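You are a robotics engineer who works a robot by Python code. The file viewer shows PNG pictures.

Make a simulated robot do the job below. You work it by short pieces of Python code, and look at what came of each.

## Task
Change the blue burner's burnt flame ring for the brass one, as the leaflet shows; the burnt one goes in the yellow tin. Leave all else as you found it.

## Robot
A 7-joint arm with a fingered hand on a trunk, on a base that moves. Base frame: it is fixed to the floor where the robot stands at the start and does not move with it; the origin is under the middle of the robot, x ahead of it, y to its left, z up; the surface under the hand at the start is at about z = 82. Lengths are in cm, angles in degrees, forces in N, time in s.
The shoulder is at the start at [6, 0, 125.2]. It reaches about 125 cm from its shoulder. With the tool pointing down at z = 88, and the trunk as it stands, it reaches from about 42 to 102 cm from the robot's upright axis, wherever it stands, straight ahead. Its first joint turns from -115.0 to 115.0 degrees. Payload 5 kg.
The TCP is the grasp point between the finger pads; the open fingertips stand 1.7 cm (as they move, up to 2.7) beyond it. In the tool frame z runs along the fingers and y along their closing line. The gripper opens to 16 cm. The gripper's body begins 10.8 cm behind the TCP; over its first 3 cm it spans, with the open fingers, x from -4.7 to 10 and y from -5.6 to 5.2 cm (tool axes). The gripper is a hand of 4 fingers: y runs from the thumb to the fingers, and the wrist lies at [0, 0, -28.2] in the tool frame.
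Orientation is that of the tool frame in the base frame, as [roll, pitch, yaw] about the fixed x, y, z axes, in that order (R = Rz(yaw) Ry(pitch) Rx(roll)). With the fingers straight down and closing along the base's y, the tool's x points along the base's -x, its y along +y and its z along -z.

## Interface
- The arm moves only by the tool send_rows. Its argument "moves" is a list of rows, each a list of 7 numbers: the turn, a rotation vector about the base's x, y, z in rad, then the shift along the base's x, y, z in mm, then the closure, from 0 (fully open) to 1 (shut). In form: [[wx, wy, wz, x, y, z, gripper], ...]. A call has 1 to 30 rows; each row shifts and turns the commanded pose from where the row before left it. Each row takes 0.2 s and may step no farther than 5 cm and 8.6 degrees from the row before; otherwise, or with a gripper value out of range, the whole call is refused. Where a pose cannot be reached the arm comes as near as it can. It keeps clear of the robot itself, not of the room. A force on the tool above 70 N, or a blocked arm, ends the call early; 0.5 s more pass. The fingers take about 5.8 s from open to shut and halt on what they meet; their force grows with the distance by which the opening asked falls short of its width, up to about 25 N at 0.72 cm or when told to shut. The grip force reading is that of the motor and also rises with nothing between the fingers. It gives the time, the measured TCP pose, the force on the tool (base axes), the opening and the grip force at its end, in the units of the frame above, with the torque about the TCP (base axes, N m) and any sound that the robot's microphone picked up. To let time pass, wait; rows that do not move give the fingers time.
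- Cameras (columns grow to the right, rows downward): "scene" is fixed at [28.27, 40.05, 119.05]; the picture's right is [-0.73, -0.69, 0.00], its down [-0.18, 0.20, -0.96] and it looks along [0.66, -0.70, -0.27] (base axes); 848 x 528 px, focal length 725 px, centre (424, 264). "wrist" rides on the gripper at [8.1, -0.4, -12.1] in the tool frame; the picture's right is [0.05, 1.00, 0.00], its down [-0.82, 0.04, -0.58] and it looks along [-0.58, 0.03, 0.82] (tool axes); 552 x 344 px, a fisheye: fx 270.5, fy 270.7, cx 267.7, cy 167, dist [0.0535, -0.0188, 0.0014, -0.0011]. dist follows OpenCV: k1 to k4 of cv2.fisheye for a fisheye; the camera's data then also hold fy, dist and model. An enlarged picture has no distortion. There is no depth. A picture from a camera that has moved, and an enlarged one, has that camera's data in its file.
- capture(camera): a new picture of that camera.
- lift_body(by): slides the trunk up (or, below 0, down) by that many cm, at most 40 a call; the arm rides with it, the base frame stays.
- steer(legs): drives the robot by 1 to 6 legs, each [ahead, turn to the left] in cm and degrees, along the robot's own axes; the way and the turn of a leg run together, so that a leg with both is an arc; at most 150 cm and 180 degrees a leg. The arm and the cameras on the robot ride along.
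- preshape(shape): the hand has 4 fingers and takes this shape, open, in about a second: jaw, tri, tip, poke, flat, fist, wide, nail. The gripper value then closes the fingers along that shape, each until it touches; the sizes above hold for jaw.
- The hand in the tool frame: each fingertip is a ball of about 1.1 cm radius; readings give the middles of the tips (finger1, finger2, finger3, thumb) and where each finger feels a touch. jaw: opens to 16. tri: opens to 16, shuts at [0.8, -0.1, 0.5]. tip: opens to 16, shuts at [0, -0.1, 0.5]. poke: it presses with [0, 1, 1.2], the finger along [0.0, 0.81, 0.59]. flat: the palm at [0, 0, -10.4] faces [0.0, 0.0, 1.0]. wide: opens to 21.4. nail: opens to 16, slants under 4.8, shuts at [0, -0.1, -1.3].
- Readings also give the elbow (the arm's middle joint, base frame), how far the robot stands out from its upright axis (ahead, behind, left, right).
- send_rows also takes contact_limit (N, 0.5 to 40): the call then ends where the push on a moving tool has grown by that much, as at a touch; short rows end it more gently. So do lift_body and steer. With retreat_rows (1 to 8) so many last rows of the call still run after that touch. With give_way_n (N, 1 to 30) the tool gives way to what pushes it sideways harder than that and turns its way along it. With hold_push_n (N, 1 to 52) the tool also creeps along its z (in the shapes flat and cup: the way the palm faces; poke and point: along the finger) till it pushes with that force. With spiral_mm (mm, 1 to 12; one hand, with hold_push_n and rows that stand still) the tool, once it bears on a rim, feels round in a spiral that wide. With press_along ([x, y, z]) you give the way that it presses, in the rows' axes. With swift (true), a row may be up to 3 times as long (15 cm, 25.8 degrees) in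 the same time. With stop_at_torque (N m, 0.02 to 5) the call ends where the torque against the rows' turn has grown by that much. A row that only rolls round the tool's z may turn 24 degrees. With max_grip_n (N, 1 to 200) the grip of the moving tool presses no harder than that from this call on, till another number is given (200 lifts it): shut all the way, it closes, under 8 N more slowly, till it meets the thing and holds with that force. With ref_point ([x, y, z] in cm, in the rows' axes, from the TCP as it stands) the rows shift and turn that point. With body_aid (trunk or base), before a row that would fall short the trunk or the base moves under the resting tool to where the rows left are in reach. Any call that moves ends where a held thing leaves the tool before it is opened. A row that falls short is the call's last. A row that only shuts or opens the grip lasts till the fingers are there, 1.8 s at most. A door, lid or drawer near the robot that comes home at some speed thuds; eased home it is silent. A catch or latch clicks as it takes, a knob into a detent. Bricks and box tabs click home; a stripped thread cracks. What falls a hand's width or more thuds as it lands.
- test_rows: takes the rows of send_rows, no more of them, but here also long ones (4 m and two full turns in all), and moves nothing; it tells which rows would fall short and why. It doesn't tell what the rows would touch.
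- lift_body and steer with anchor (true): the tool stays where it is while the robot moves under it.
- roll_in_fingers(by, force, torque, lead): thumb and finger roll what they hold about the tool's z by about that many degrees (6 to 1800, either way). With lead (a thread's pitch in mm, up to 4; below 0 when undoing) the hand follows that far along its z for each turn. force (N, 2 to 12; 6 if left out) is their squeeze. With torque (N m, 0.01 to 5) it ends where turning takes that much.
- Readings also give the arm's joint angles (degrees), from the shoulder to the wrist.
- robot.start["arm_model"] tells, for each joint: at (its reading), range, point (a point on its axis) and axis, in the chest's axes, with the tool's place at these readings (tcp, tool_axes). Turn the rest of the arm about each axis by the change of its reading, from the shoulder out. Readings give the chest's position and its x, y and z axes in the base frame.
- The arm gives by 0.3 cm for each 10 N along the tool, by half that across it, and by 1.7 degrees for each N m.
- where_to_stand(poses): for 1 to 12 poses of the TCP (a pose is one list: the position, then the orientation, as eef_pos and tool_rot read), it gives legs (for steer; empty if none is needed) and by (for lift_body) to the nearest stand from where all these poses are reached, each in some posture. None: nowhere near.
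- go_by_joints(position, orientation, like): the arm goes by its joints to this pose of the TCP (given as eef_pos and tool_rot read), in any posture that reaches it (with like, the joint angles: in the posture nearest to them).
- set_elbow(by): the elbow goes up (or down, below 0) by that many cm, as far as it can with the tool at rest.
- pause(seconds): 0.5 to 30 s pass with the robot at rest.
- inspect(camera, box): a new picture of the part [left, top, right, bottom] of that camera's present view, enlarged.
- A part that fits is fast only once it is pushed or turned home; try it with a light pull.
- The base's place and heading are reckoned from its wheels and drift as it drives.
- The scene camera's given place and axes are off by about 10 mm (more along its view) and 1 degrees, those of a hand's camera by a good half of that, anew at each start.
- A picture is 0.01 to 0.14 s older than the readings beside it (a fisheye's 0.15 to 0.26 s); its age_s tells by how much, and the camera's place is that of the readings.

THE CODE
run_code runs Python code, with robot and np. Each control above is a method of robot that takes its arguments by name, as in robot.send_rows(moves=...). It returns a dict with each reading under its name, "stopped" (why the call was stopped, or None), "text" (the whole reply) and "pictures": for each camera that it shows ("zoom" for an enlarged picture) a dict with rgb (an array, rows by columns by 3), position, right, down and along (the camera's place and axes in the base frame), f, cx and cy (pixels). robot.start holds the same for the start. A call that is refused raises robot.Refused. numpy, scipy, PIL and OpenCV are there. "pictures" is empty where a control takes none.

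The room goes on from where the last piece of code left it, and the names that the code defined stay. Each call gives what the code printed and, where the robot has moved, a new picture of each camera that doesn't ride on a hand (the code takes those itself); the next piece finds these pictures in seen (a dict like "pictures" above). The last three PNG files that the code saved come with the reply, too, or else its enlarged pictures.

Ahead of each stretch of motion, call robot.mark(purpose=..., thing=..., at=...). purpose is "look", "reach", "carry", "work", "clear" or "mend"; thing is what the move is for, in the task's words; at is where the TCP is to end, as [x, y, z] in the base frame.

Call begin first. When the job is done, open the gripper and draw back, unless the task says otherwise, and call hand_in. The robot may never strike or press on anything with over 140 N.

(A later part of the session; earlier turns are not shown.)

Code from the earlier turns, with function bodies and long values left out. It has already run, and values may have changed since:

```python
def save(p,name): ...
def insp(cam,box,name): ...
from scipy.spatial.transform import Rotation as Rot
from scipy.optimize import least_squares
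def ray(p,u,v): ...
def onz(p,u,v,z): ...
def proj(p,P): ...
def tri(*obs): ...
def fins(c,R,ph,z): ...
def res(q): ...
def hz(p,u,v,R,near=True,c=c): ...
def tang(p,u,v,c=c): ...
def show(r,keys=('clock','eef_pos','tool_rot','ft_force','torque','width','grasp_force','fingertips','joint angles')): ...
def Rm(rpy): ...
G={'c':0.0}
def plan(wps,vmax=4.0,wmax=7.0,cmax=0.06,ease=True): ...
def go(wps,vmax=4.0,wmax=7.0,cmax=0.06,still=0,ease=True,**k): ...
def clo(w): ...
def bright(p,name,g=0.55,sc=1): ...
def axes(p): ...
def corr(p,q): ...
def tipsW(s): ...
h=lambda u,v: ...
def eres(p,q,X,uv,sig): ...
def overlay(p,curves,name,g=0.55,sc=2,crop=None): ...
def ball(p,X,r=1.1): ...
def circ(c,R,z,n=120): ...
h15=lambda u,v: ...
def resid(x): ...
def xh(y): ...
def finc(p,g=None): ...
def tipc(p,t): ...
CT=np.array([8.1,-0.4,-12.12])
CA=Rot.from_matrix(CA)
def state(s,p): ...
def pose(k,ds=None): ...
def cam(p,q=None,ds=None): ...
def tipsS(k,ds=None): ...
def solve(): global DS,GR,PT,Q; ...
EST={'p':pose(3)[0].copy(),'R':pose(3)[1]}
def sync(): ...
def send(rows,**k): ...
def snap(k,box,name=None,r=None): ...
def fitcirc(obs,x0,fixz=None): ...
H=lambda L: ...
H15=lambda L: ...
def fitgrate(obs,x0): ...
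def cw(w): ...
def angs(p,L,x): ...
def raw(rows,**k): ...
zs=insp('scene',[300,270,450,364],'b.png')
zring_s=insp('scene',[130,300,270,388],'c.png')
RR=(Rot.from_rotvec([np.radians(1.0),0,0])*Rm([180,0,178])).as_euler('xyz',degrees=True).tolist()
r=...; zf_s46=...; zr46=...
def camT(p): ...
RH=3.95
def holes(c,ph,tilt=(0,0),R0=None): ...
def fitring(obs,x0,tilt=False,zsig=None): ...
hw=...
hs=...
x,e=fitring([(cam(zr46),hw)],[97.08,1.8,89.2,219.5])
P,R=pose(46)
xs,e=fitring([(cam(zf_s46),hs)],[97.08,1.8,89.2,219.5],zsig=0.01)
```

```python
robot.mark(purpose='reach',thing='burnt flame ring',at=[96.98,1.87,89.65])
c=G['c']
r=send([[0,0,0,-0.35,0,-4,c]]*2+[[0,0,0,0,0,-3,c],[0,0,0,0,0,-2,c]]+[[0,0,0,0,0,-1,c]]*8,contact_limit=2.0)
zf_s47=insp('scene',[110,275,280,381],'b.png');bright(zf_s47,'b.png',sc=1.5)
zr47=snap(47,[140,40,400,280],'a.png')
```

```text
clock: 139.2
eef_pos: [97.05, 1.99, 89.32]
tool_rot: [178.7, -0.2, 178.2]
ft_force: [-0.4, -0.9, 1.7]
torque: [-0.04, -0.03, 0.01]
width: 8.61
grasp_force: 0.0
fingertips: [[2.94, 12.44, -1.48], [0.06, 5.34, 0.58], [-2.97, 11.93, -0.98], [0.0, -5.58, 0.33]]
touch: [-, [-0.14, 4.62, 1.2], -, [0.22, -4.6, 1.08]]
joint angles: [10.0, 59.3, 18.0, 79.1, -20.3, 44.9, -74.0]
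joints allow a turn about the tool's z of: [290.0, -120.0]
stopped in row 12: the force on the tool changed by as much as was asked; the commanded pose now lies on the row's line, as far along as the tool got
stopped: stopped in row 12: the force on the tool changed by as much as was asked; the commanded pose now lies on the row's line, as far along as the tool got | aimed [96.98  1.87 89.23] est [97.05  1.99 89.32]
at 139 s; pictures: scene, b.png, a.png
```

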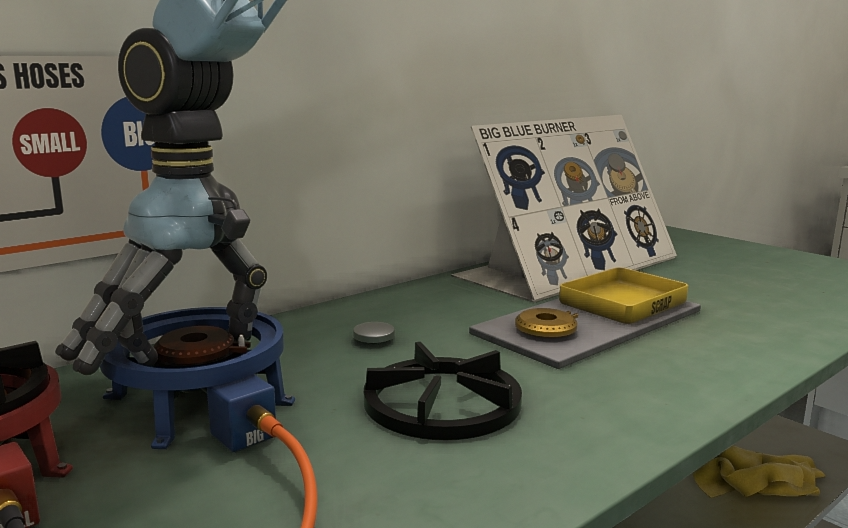

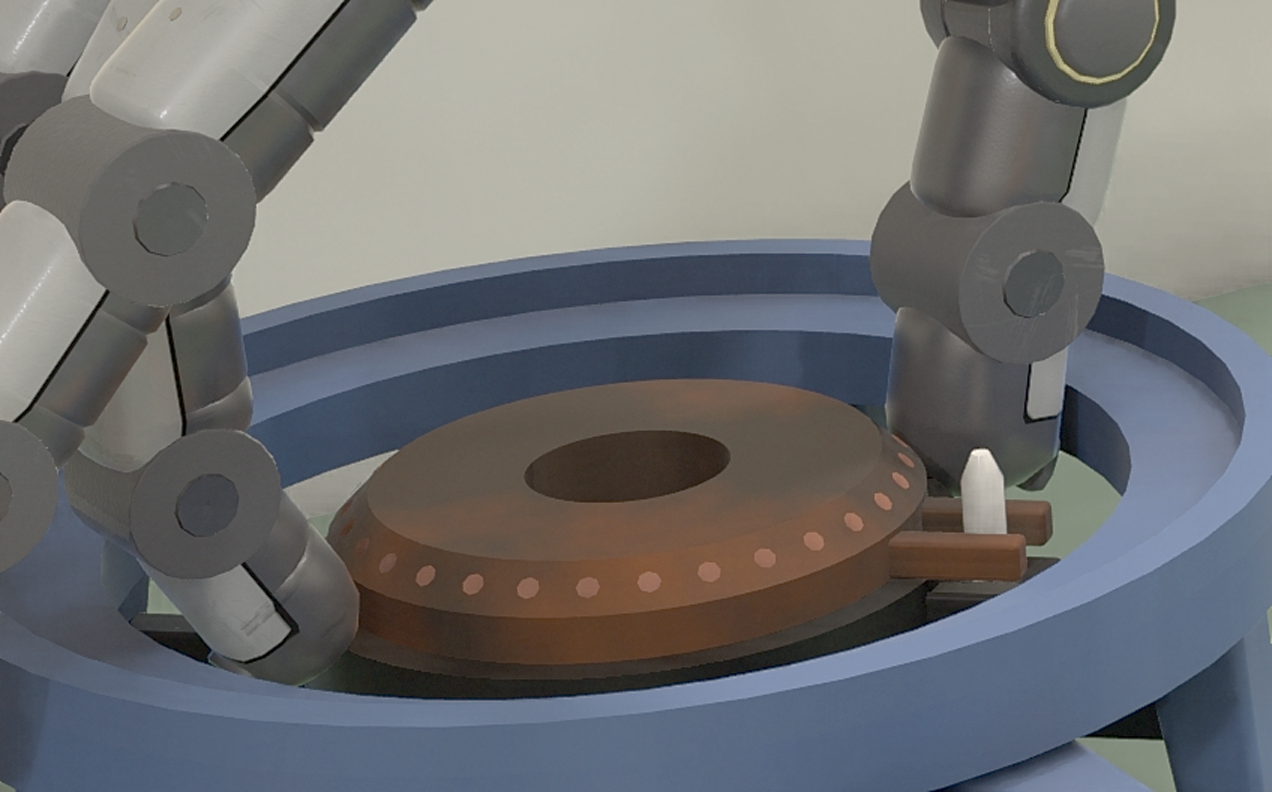

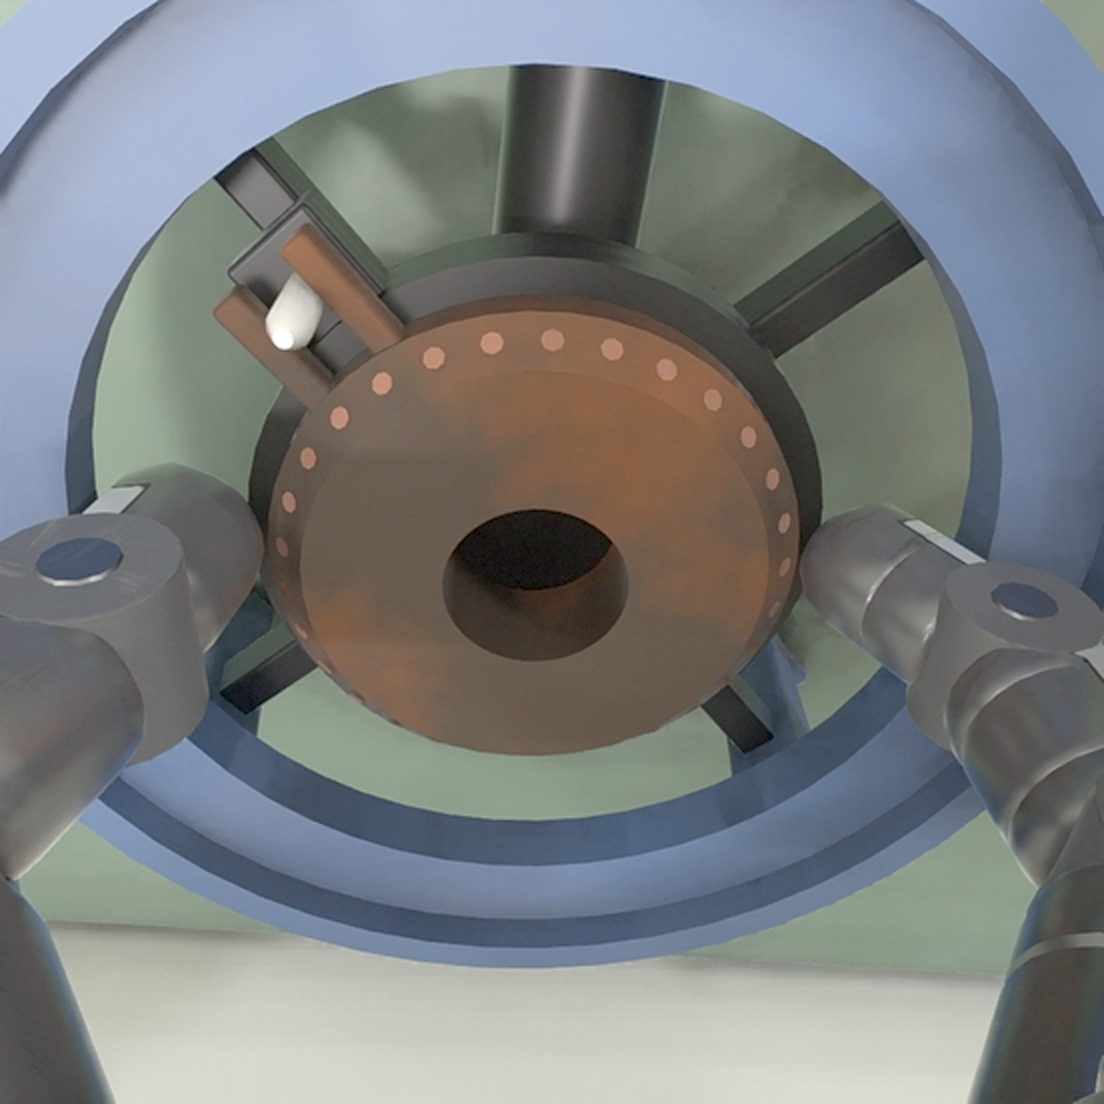

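```python
EST['p']=np.array([97.0,1.9,89.32]);sync()
c=clo(6.0)
r=send([[0,0,0,0,0,2.3,G['c']]]+[[0,0,0,0,0,0,c]]*5,max_grip_n=22)
zf_s48=insp('scene',[70,275,280,406],'b.png');bright(zf_s48,'b.png',sc=1.5)
zr48=snap(48,[140,40,400,280],'a.png')
```

```text
clock: 140.9
eef_pos: [96.96, 1.83, 89.6]
tool_rot: [178.8, -0.1, 178.1]
ft_force: [0.0, -0.5, 3.2]
mean force: [0.14, 0.17, 2.2]
torque: [-0.02, 0.01, 0.01]
width: 7.57
grasp_force: 12.3
fingertips: [[3.05, 11.3, -0.48], [-0.03, 4.82, 0.57], [-2.93, 11.47, -0.77], [-0.06, -5.15, 0.33]]
touch: [-, [-0.02, 4.25, 0.94], -, [0.01, -4.33, 0.88]]
joint angles: [10.0, 59.0, 18.0, 79.1, -20.3, 45.1, -74.0]
joints allow a turn about the tool's z of: [290.0, -120.0]
stopped: None | aimed [97.    1.9  89.55] est [96.99  1.88 89.56]
at 141 s; pictures: scene, b.png, a.png
```

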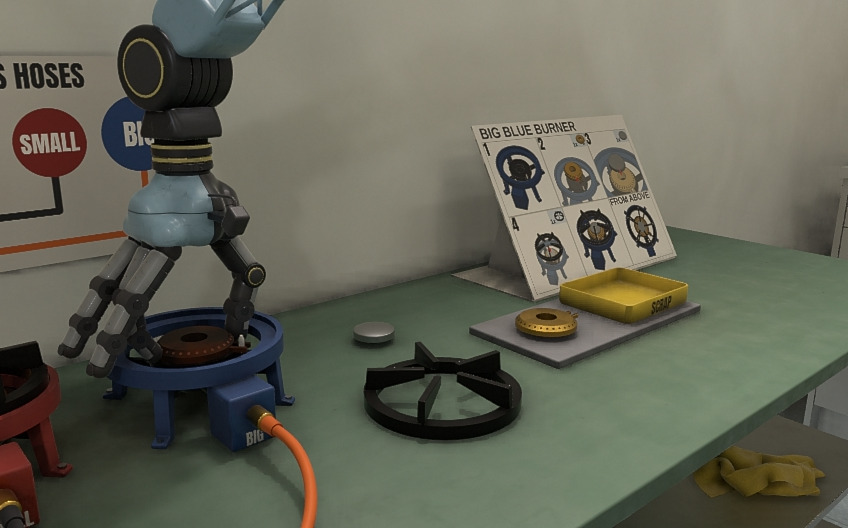

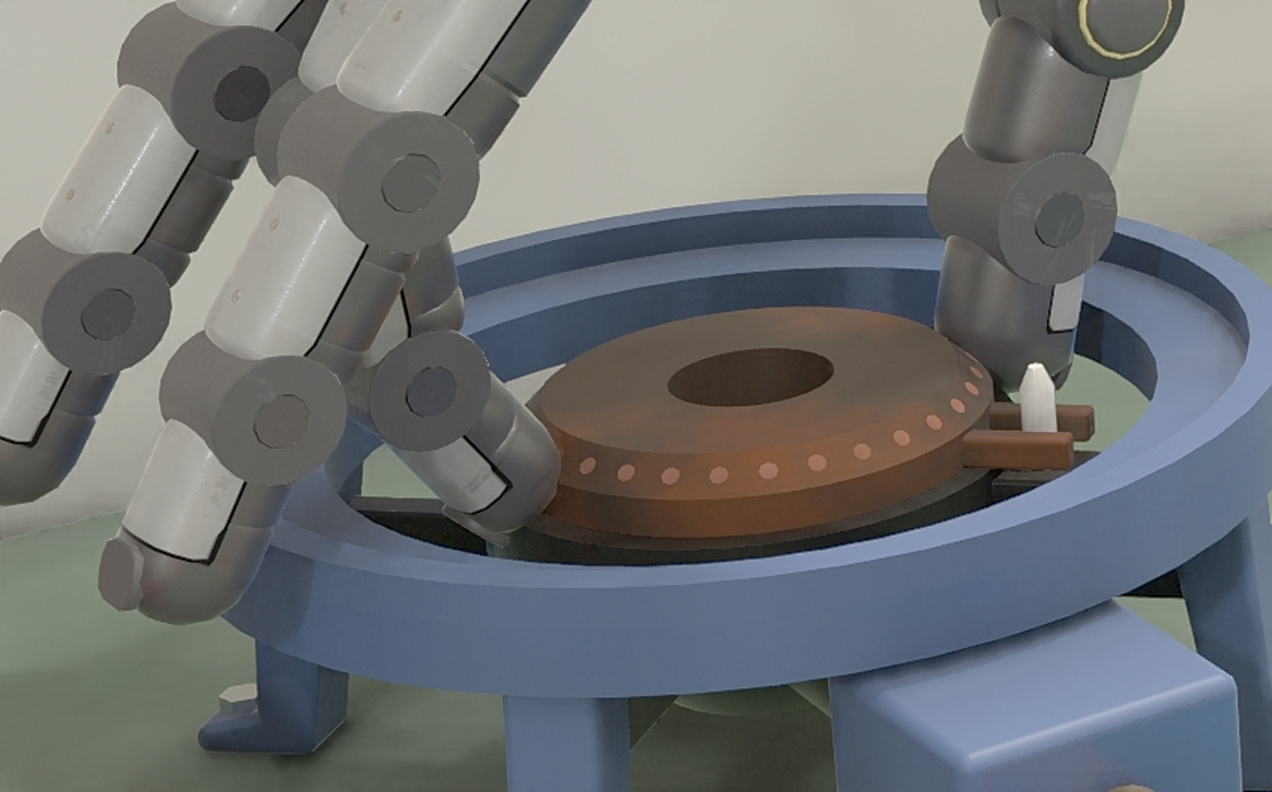

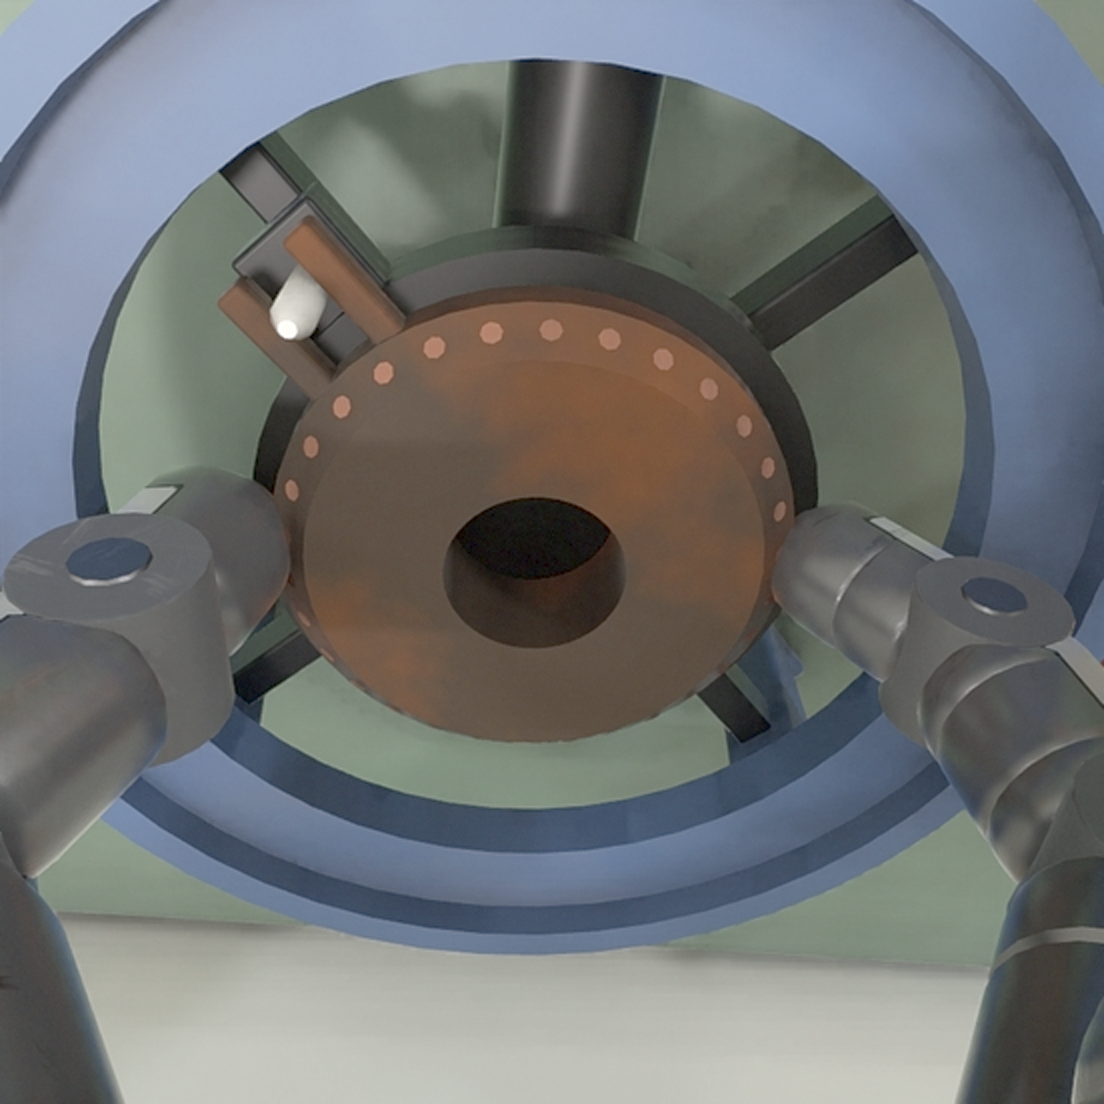

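```python
robot.mark(purpose='carry',thing='burnt flame ring',at=[77.5,-59,85])
r=send([[0,0,0,0,0,0.6,c]]*4+[[0,0,0,0,0,0,c]]*4)
zf_s49=insp('scene',[70,275,280,406],'b.png');bright(zf_s49,'b.png',sc=1.5)
```

```text
clock: 142.7
eef_pos: [97.0, 1.83, 89.84]
tool_rot: [178.7, -0.2, 178.1]
ft_force: [-0.3, 0.0, 0.0]
mean force: [-0.11, -0.95, -0.95]
torque: [0.02, 0.0, 0.02]
width: 7.41
grasp_force: 15.0
fingertips: [[2.94, 10.24, 0.12], [0.03, 4.68, 0.63], [-2.99, 10.19, 0.11], [0.04, -5.0, 0.38]]
touch: [-, [0.0, 4.05, 1.02], -, [-0.04, -4.04, 0.7]]
joint angles: [10.2, 58.9, 18.1, 79.2, -20.2, 45.2, -74.1]
joints allow a turn about the tool's z of: [290.0, -120.0]
stopped: None | aimed [96.99  1.88 89.8 ] est [96.99  1.86 89.82]
at 143 s; pictures: scene, b.png
```

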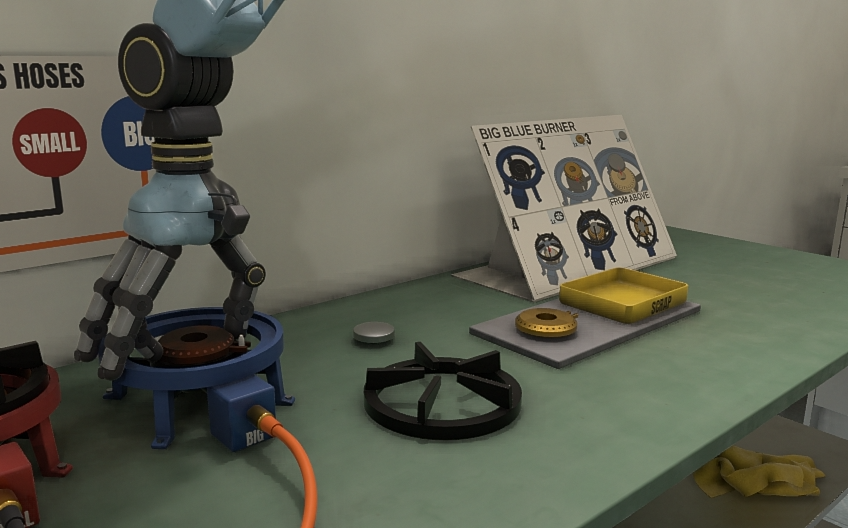

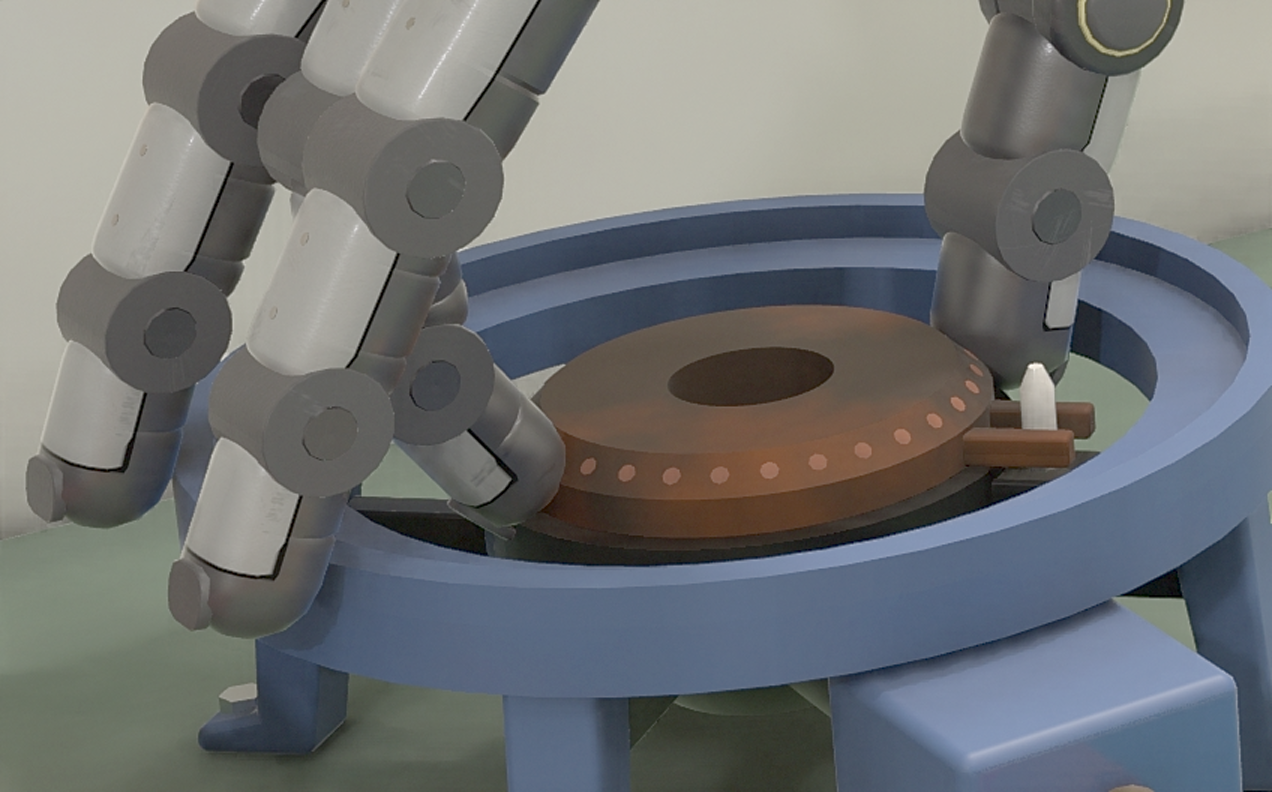

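```python
r=send([[0,0,0,0,0,0,1.0]]*2+[[0,0,0,0,-0.1,0.5,1.0]]*2+[[0,0,0,0,0,0,1.0]]*4,max_grip_n=24)
zf_s50=insp('scene',[70,275,280,406],'b.png');bright(zf_s50,'b.png',sc=1.5)
```

```text
clock: 144.5
eef_pos: [97.16, 1.89, 90.18]
tool_rot: [178.7, -0.1, 178.1]
ft_force: [0.1, 0.2, 2.4]
mean force: [-0.4, -0.14, 2.55]
torque: [0.02, -0.03, -0.01]
width: 7.14
grasp_force: 4.3
fingertips: [[3.06, 11.49, -0.77], [-0.04, 4.65, 0.64], [-2.94, 11.51, -0.71], [-0.01, -4.86, 0.33]]
touch: [-, [0.03, 4.03, 1.22], -, [-0.02, -4.02, 1.15]]
joint angles: [10.2, 58.7, 18.2, 79.1, -20.1, 45.4, -74.1]
joints allow a turn about the tool's z of: [290.0, -120.0]
stopped: None | aimed [96.99  1.84 89.92] est [97.04  1.86 89.99]
at 145 s; pictures: scene, b.png
```

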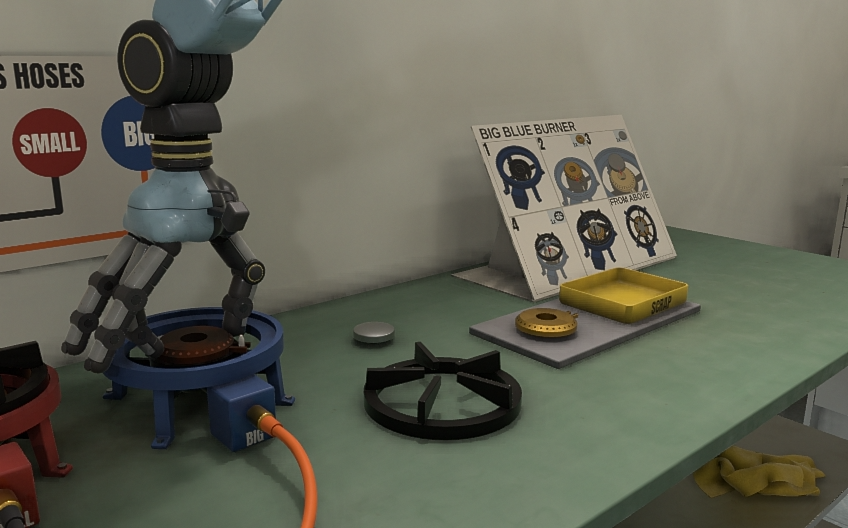

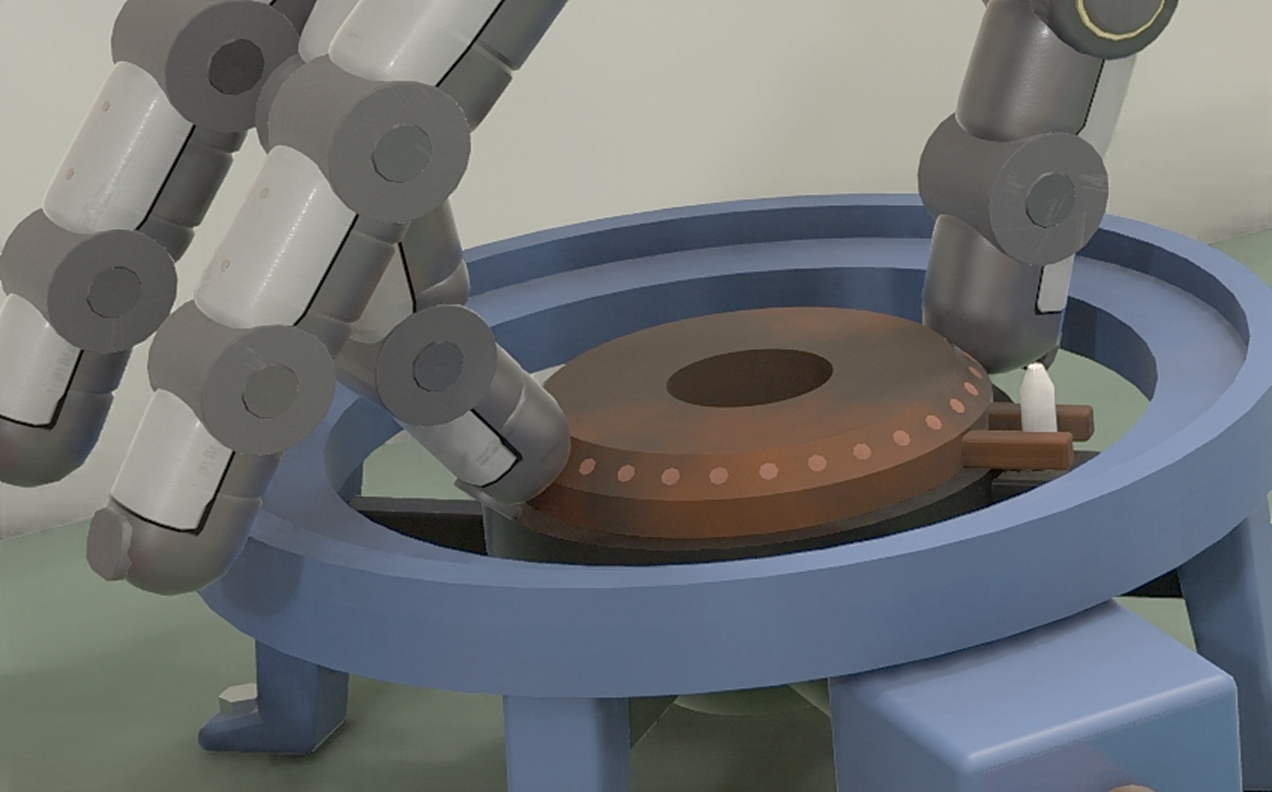

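```python
YR=228.
def ori(yaw,tilt):  # tilt>0 raises the finger side
    return (Rm([180,0,yaw])*Rot.from_rotvec([-np.radians(tilt),0,0])).as_euler('xyz',degrees=True).tolist()
print(ori(178,1.0),RR)
cr=np.array([97.0,1.82]);pr=cr+2.9*xh(YR-90)
robot.mark(purpose='mend',thing='burnt flame ring',at=[*map(float,pr),91.7])
G['c']=clo(8.2)
rows=[[0,0,0,0,0,0,clo(8.2)]]+plan([([97.0,1.9,91.9],ori(182,1),clo(7.8)),([96.4,2.5,92.2],ori(212,1),clo(5)),([*pr,91.7],ori(YR,1.0),clo(3.1))],vmax=1.0,wmax=6,cmax=0.033)+[[0,0,0,0,0,0,clo(3.1)]]
print(robot.test_rows(moves=rows)['text'])
r=send(rows)
zr51=snap(51,[90,30,370,280],'a.png')
zf_s51=insp('scene',[70,275,280,406],'b.png');bright(zf_s51,'b.png',sc=1.5)
```

```text
[178.99999999999997, 0.0, 178.0] [179.0006090493916, -0.03489772705476036, 178.00030436236554]
every row is in reach
fingertips at the last pose, as now bent (base frame): [[84.3, 9.3, 92.5], [91.4, 6.9, 91.1], [88.3, 13.7, 92.5], [98.5, 0.5, 91.2]]
clock: 148.8
eef_pos: [94.86, 3.71, 91.58]
tool_rot: [179.3, 0.1, -132.2]
ft_force: [-0.4, 0.6, 0.4]
torque: [0.01, 0.0, -0.03]
width: 3.02
grasp_force: 0.1
fingertips: [[3.02, 11.88, -1.03], [0.02, 2.43, 0.61], [-3.02, 12.41, -1.38], [0.01, -2.83, 0.38]]
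joint angles: [15.3, 57.9, 28.6, 83.7, -32.7, 47.2, -113.4]
joints allow a turn about the tool's z of: [340.0, -70.0]
stopped: None | aimed [94.84  3.76 91.7 ] est [94.85  3.75 91.66]
at 149 s; pictures: scene, a.png, b.png
```

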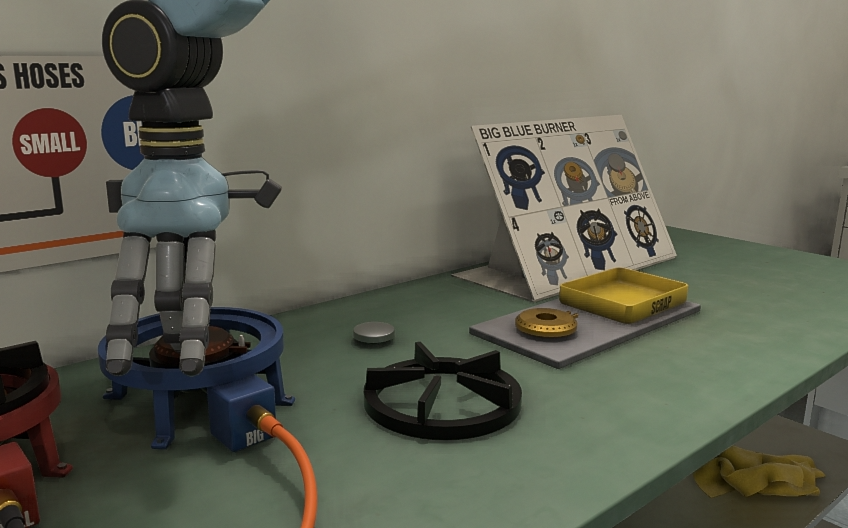

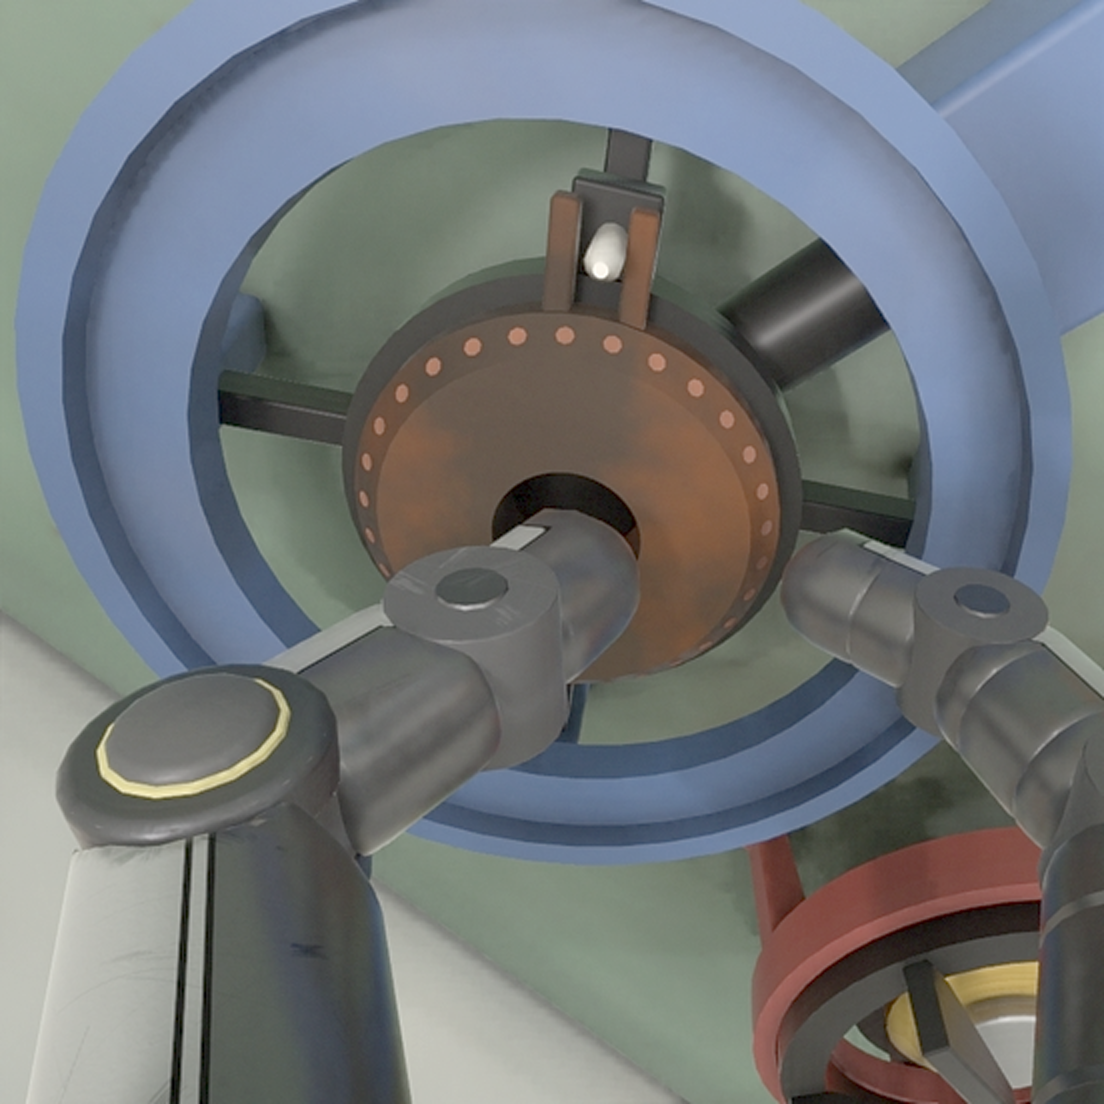

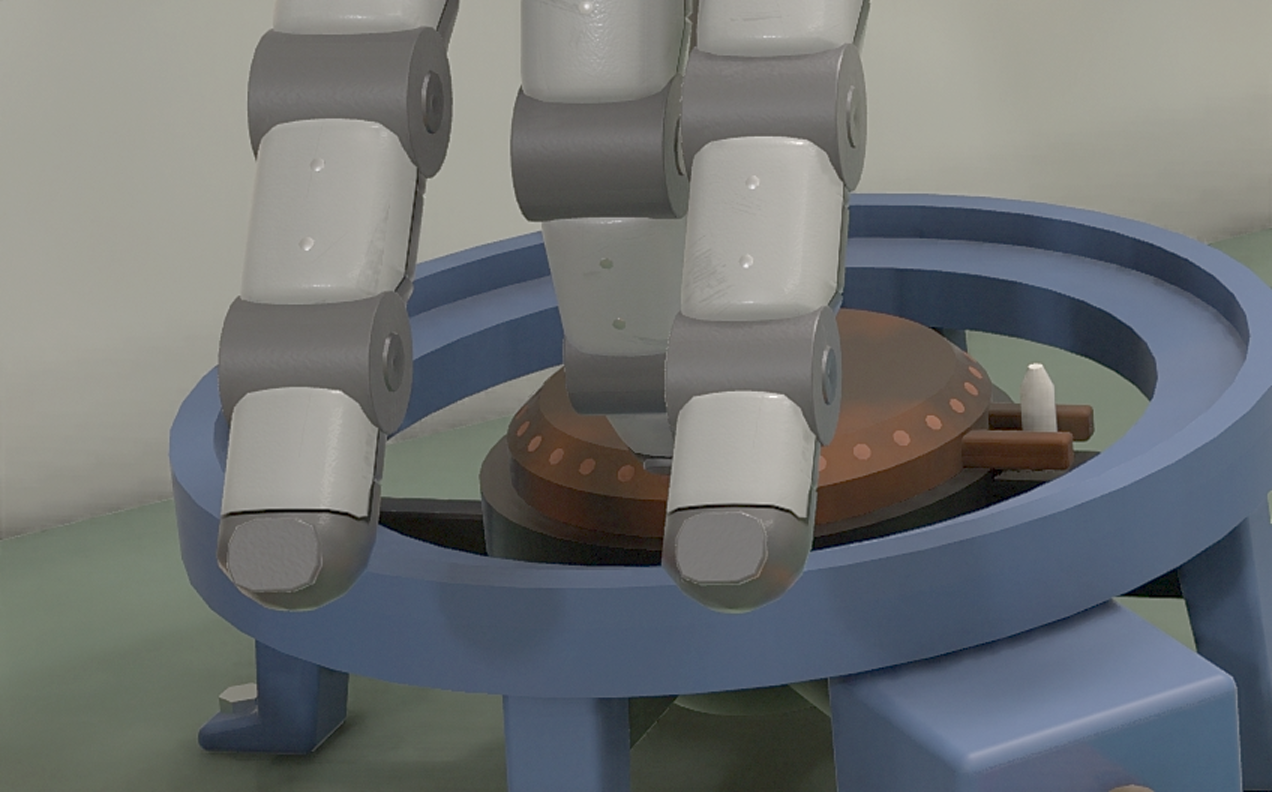

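```python
hw=H([(371,535),(364,499),(367,462),(379,426),(402,393),(433,367),(472,347),(517,336),(565,335),(612,343),(657,361),(696,387),(727,419),(749,454),(762,491),(765,528)])
x,e=fitring([(cam(zr51),hw)],[97.0,1.8,89.2,219.5]);P,R=pose(51);print('wrist',x,e,'tool',R.inv().apply(x[:3]-P),P)
off=x[:2]-P[:2]   # TCP -> ring centre
tgt=EST['p'][:2]+off+2.92*xh(YR-90);print('shift',tgt-EST['p'][:2])
assert np.linalg.norm(tgt-EST['p'][:2])<0.5
robot.mark(purpose='reach',thing='burnt flame ring',at=[*map(float,tgt),89.6])
r=go([([*tgt,91.0],ori(YR,2.0),None),([*tgt,89.6],ori(YR,2.5),None)],vmax=0.3,ease=False,contact_limit=4)
zr52=snap(52,[90,30,370,280],'a.png')
```

```text
wrist [ 97.14   1.74  89.35 219.66  -0.    -0.  ] 0.48 tool [-0.02 -3.16  2.23] [94.8   3.81 91.61]
shift [ 0.17 -0.12]
clock: 150.7
eef_pos: [94.85, 3.68, 89.64]
tool_rot: [177.5, -0.2, -132.0]
ft_force: [-0.8, 1.0, 1.8]
torque: [-0.04, -0.03, 0.01]
width: 2.96
grasp_force: 0.0
fingertips: [[3.02, 11.88, -1.03], [0.02, 2.63, 0.68], [-3.01, 12.41, -1.46], [-0.03, -2.71, 0.41]]
touch: [-, -, -, [0.21, -4.21, -0.01]]
joint angles: [15.5, 60.6, 28.9, 81.3, -32.1, 48.4, -114.8]
joints allow a turn about the tool's z of: [340.0, -70.0]
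stopped: None | aimed [95.02  3.62 89.6 ] est [94.97  3.64 89.61]
at 151 s; pictures: scene, a.png
```

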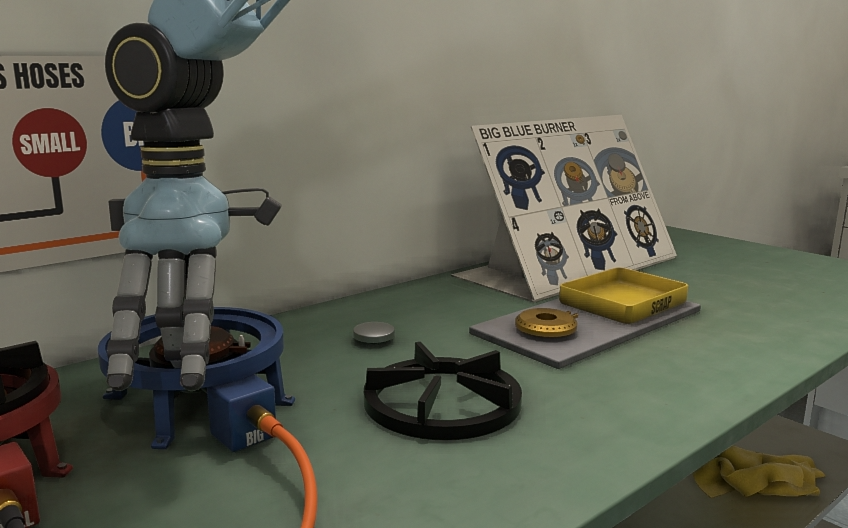

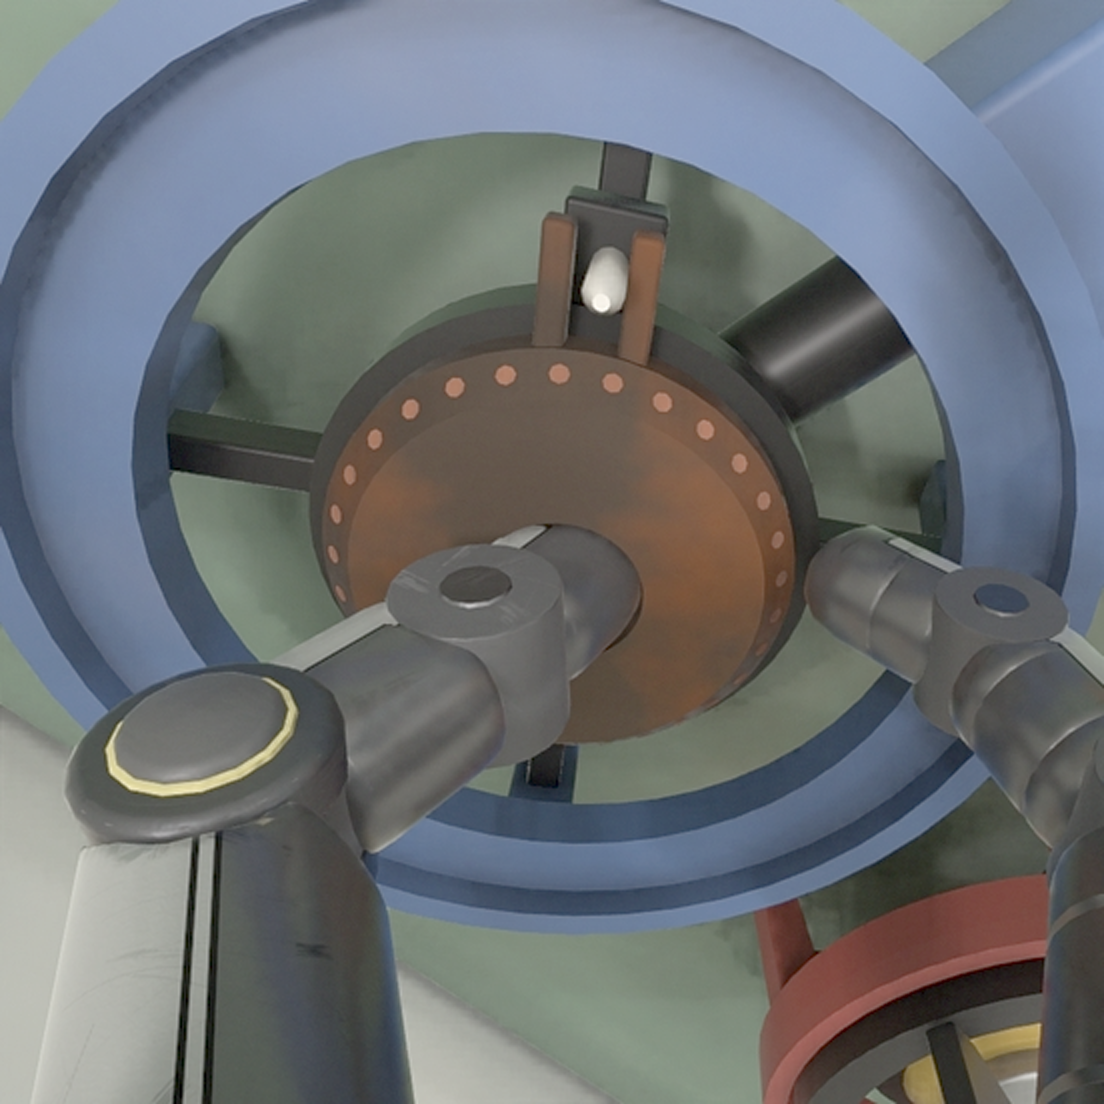

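```python
r=send([[0,0,0,0.4,-0.4,0,1.0]]+[[0,0,0,0,0,0,1.0]]*5,max_grip_n=24)
robot.mark(purpose='carry',thing='burnt flame ring',at=[75.8,-57,85.4])
r=send([[0,0,0,0,0,0.8,1.0]]*5+[[0,0,0,0,0,0,1.0]]*4)
zr53=snap(53,[90,30,370,280],'a.png')
zf_s53=insp('scene',[70,275,280,406],'b.png');bright(zf_s53,'b.png',sc=1.5)
```

```text
clock: 152.8
eef_pos: [95.04, 3.76, 89.59]
tool_rot: [177.1, -0.2, -131.9]
ft_force: [-1.0, 1.4, 4.4]
mean force: [-1.01, 1.53, 2.77]
torque: [0.18, 0.13, 0.0]
width: 2.18
grasp_force: 17.0
fingertips: [[2.96, 11.14, -0.42], [-0.01, 1.98, 0.62], [-3.0, 10.73, -0.25], [0.08, -2.33, 0.4]]
touch: [-, [0.11, 1.71, 1.54], -, [0.18, -1.36, 0.33]]
joint angles: [15.8, 60.8, 29.2, 81.0, -31.8, 48.9, -115.3]
joints allow a turn about the tool's z of: [340.0, -70.0]
stopped: None | aimed [95.01  3.6  89.61] est [95.02  3.65 89.61] 

clock: 154.8
eef_pos: [95.01, 3.58, 89.76]
tool_rot: [177.2, -0.3, -132.0]
ft_force: [-1.4, 1.8, -3.7]
mean force: [-1.88, 1.48, -3.78]
torque: [0.11, 0.07, 0.06]
width: 1.98
grasp_force: 24.1
fingertips: [[2.98, 9.45, 0.36], [-0.05, 2.04, 0.62], [-2.95, 9.54, 0.6], [-0.08, -2.07, 0.46]]
touch: [-, [0.06, 1.46, 1.24], -, [0.05, -1.2, 0.48]]
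joint angles: [15.8, 60.6, 29.2, 81.0, -31.8, 48.9, -115.2]
joints allow a turn about the tool's z of: [340.0, -70.0]
stopped: None | aimed [95.02  3.65 90.01] est [95.02  3.63 89.93]
at 155 s; pictures: scene, a.png, b.png
```

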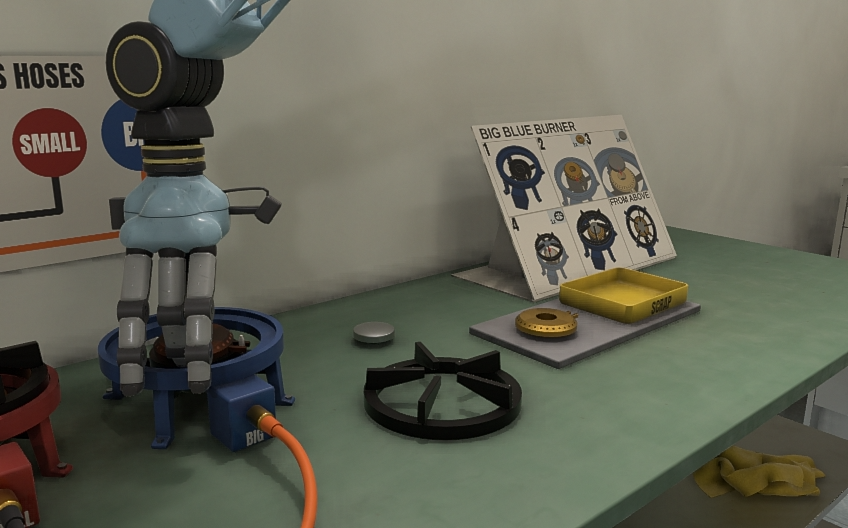

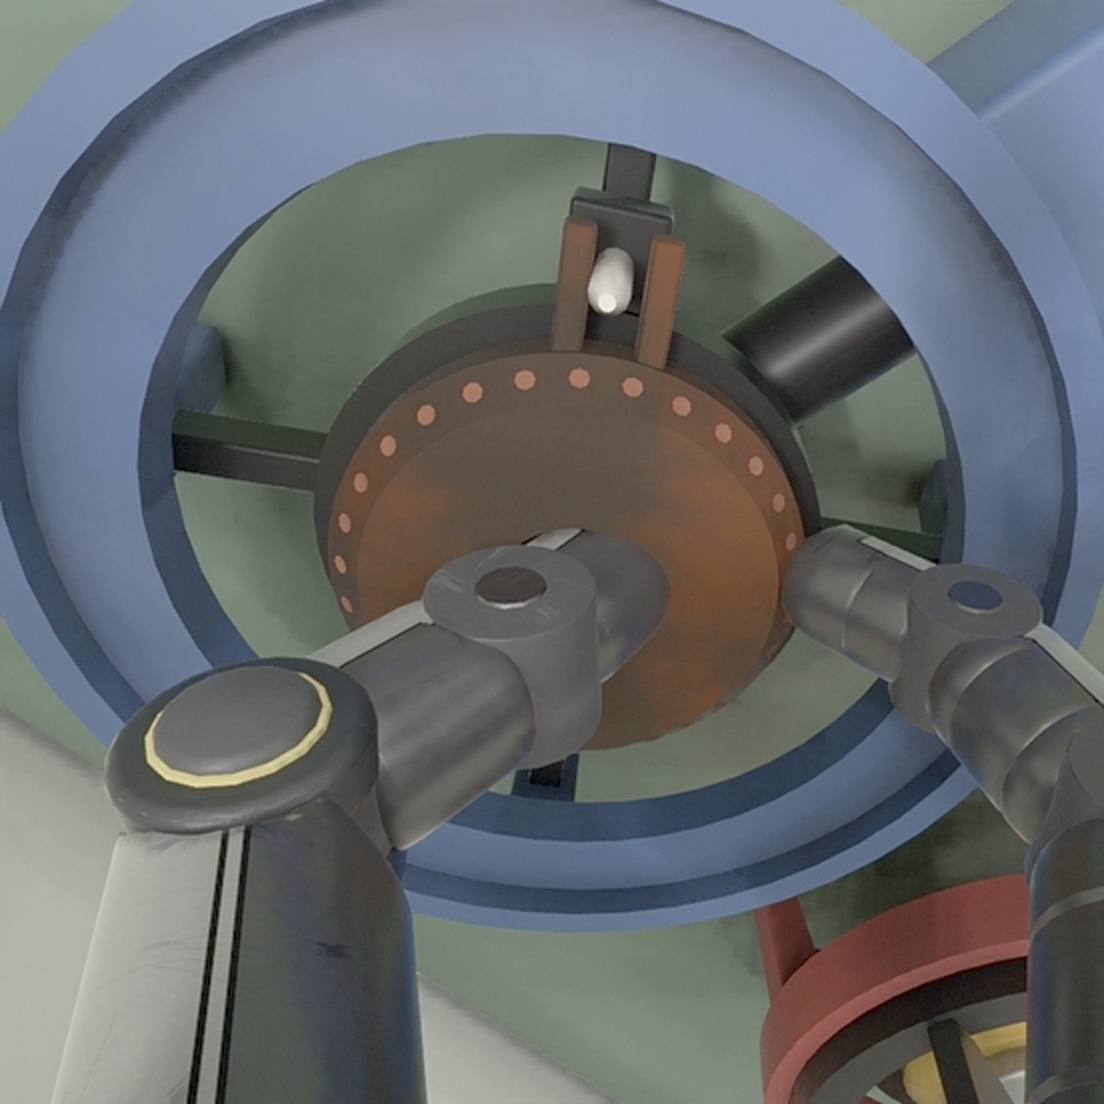

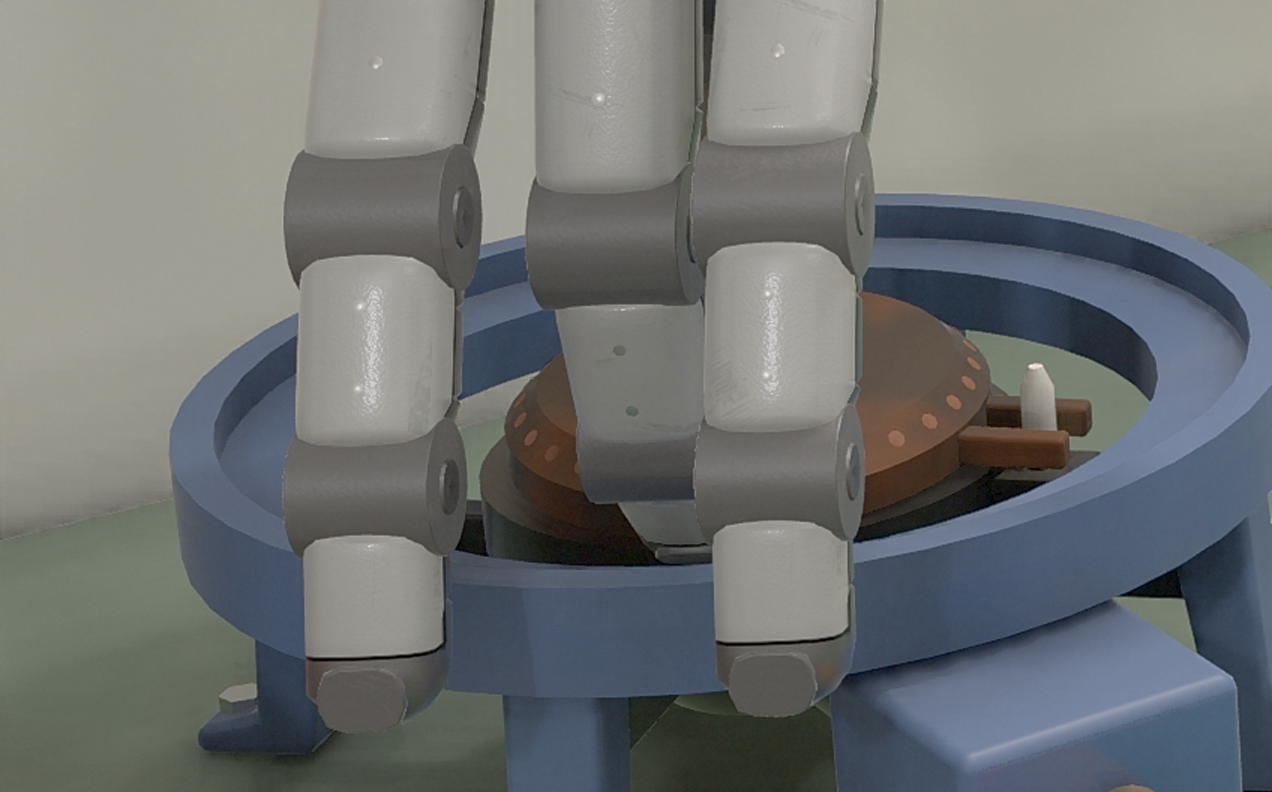

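```python
r=send([[0,0,0,-0.1,0.1,1.0,1.0]]*2+[[0,0,0,0,0,1.3,1.0]]*3+[[0,0,0,0,0,0,1.0]]*4)
zr54=snap(54,[90,30,370,280],'a.png')
zf_s54=insp('scene',[70,275,280,406],'b.png');bright(zf_s54,'b.png',sc=1.5)
```

```text
clock: 156.7
eef_pos: [94.86, 3.61, 90.51]
tool_rot: [177.3, -0.4, -131.9]
ft_force: [0.9, -3.1, -1.8]
mean force: [0.67, -1.76, -2.55]
torque: [0.07, 0.08, 0.08]
width: 1.82
grasp_force: 24.1
fingertips: [[3.09, 9.38, 0.56], [0.02, 1.68, 0.51], [-2.92, 9.42, 0.48], [-0.01, -2.0, 0.28]]
touch: [-, [-0.42, 1.2, 1.42], -, [0.12, -1.08, 0.46]]
joint angles: [15.8, 60.0, 29.3, 81.3, -31.7, 49.2, -115.2]
joints allow a turn about the tool's z of: [340.0, -70.0]
stopped: None | aimed [95.    3.65 90.52] est [94.96  3.64 90.52]
at 157 s; pictures: scene, a.png, b.png
```

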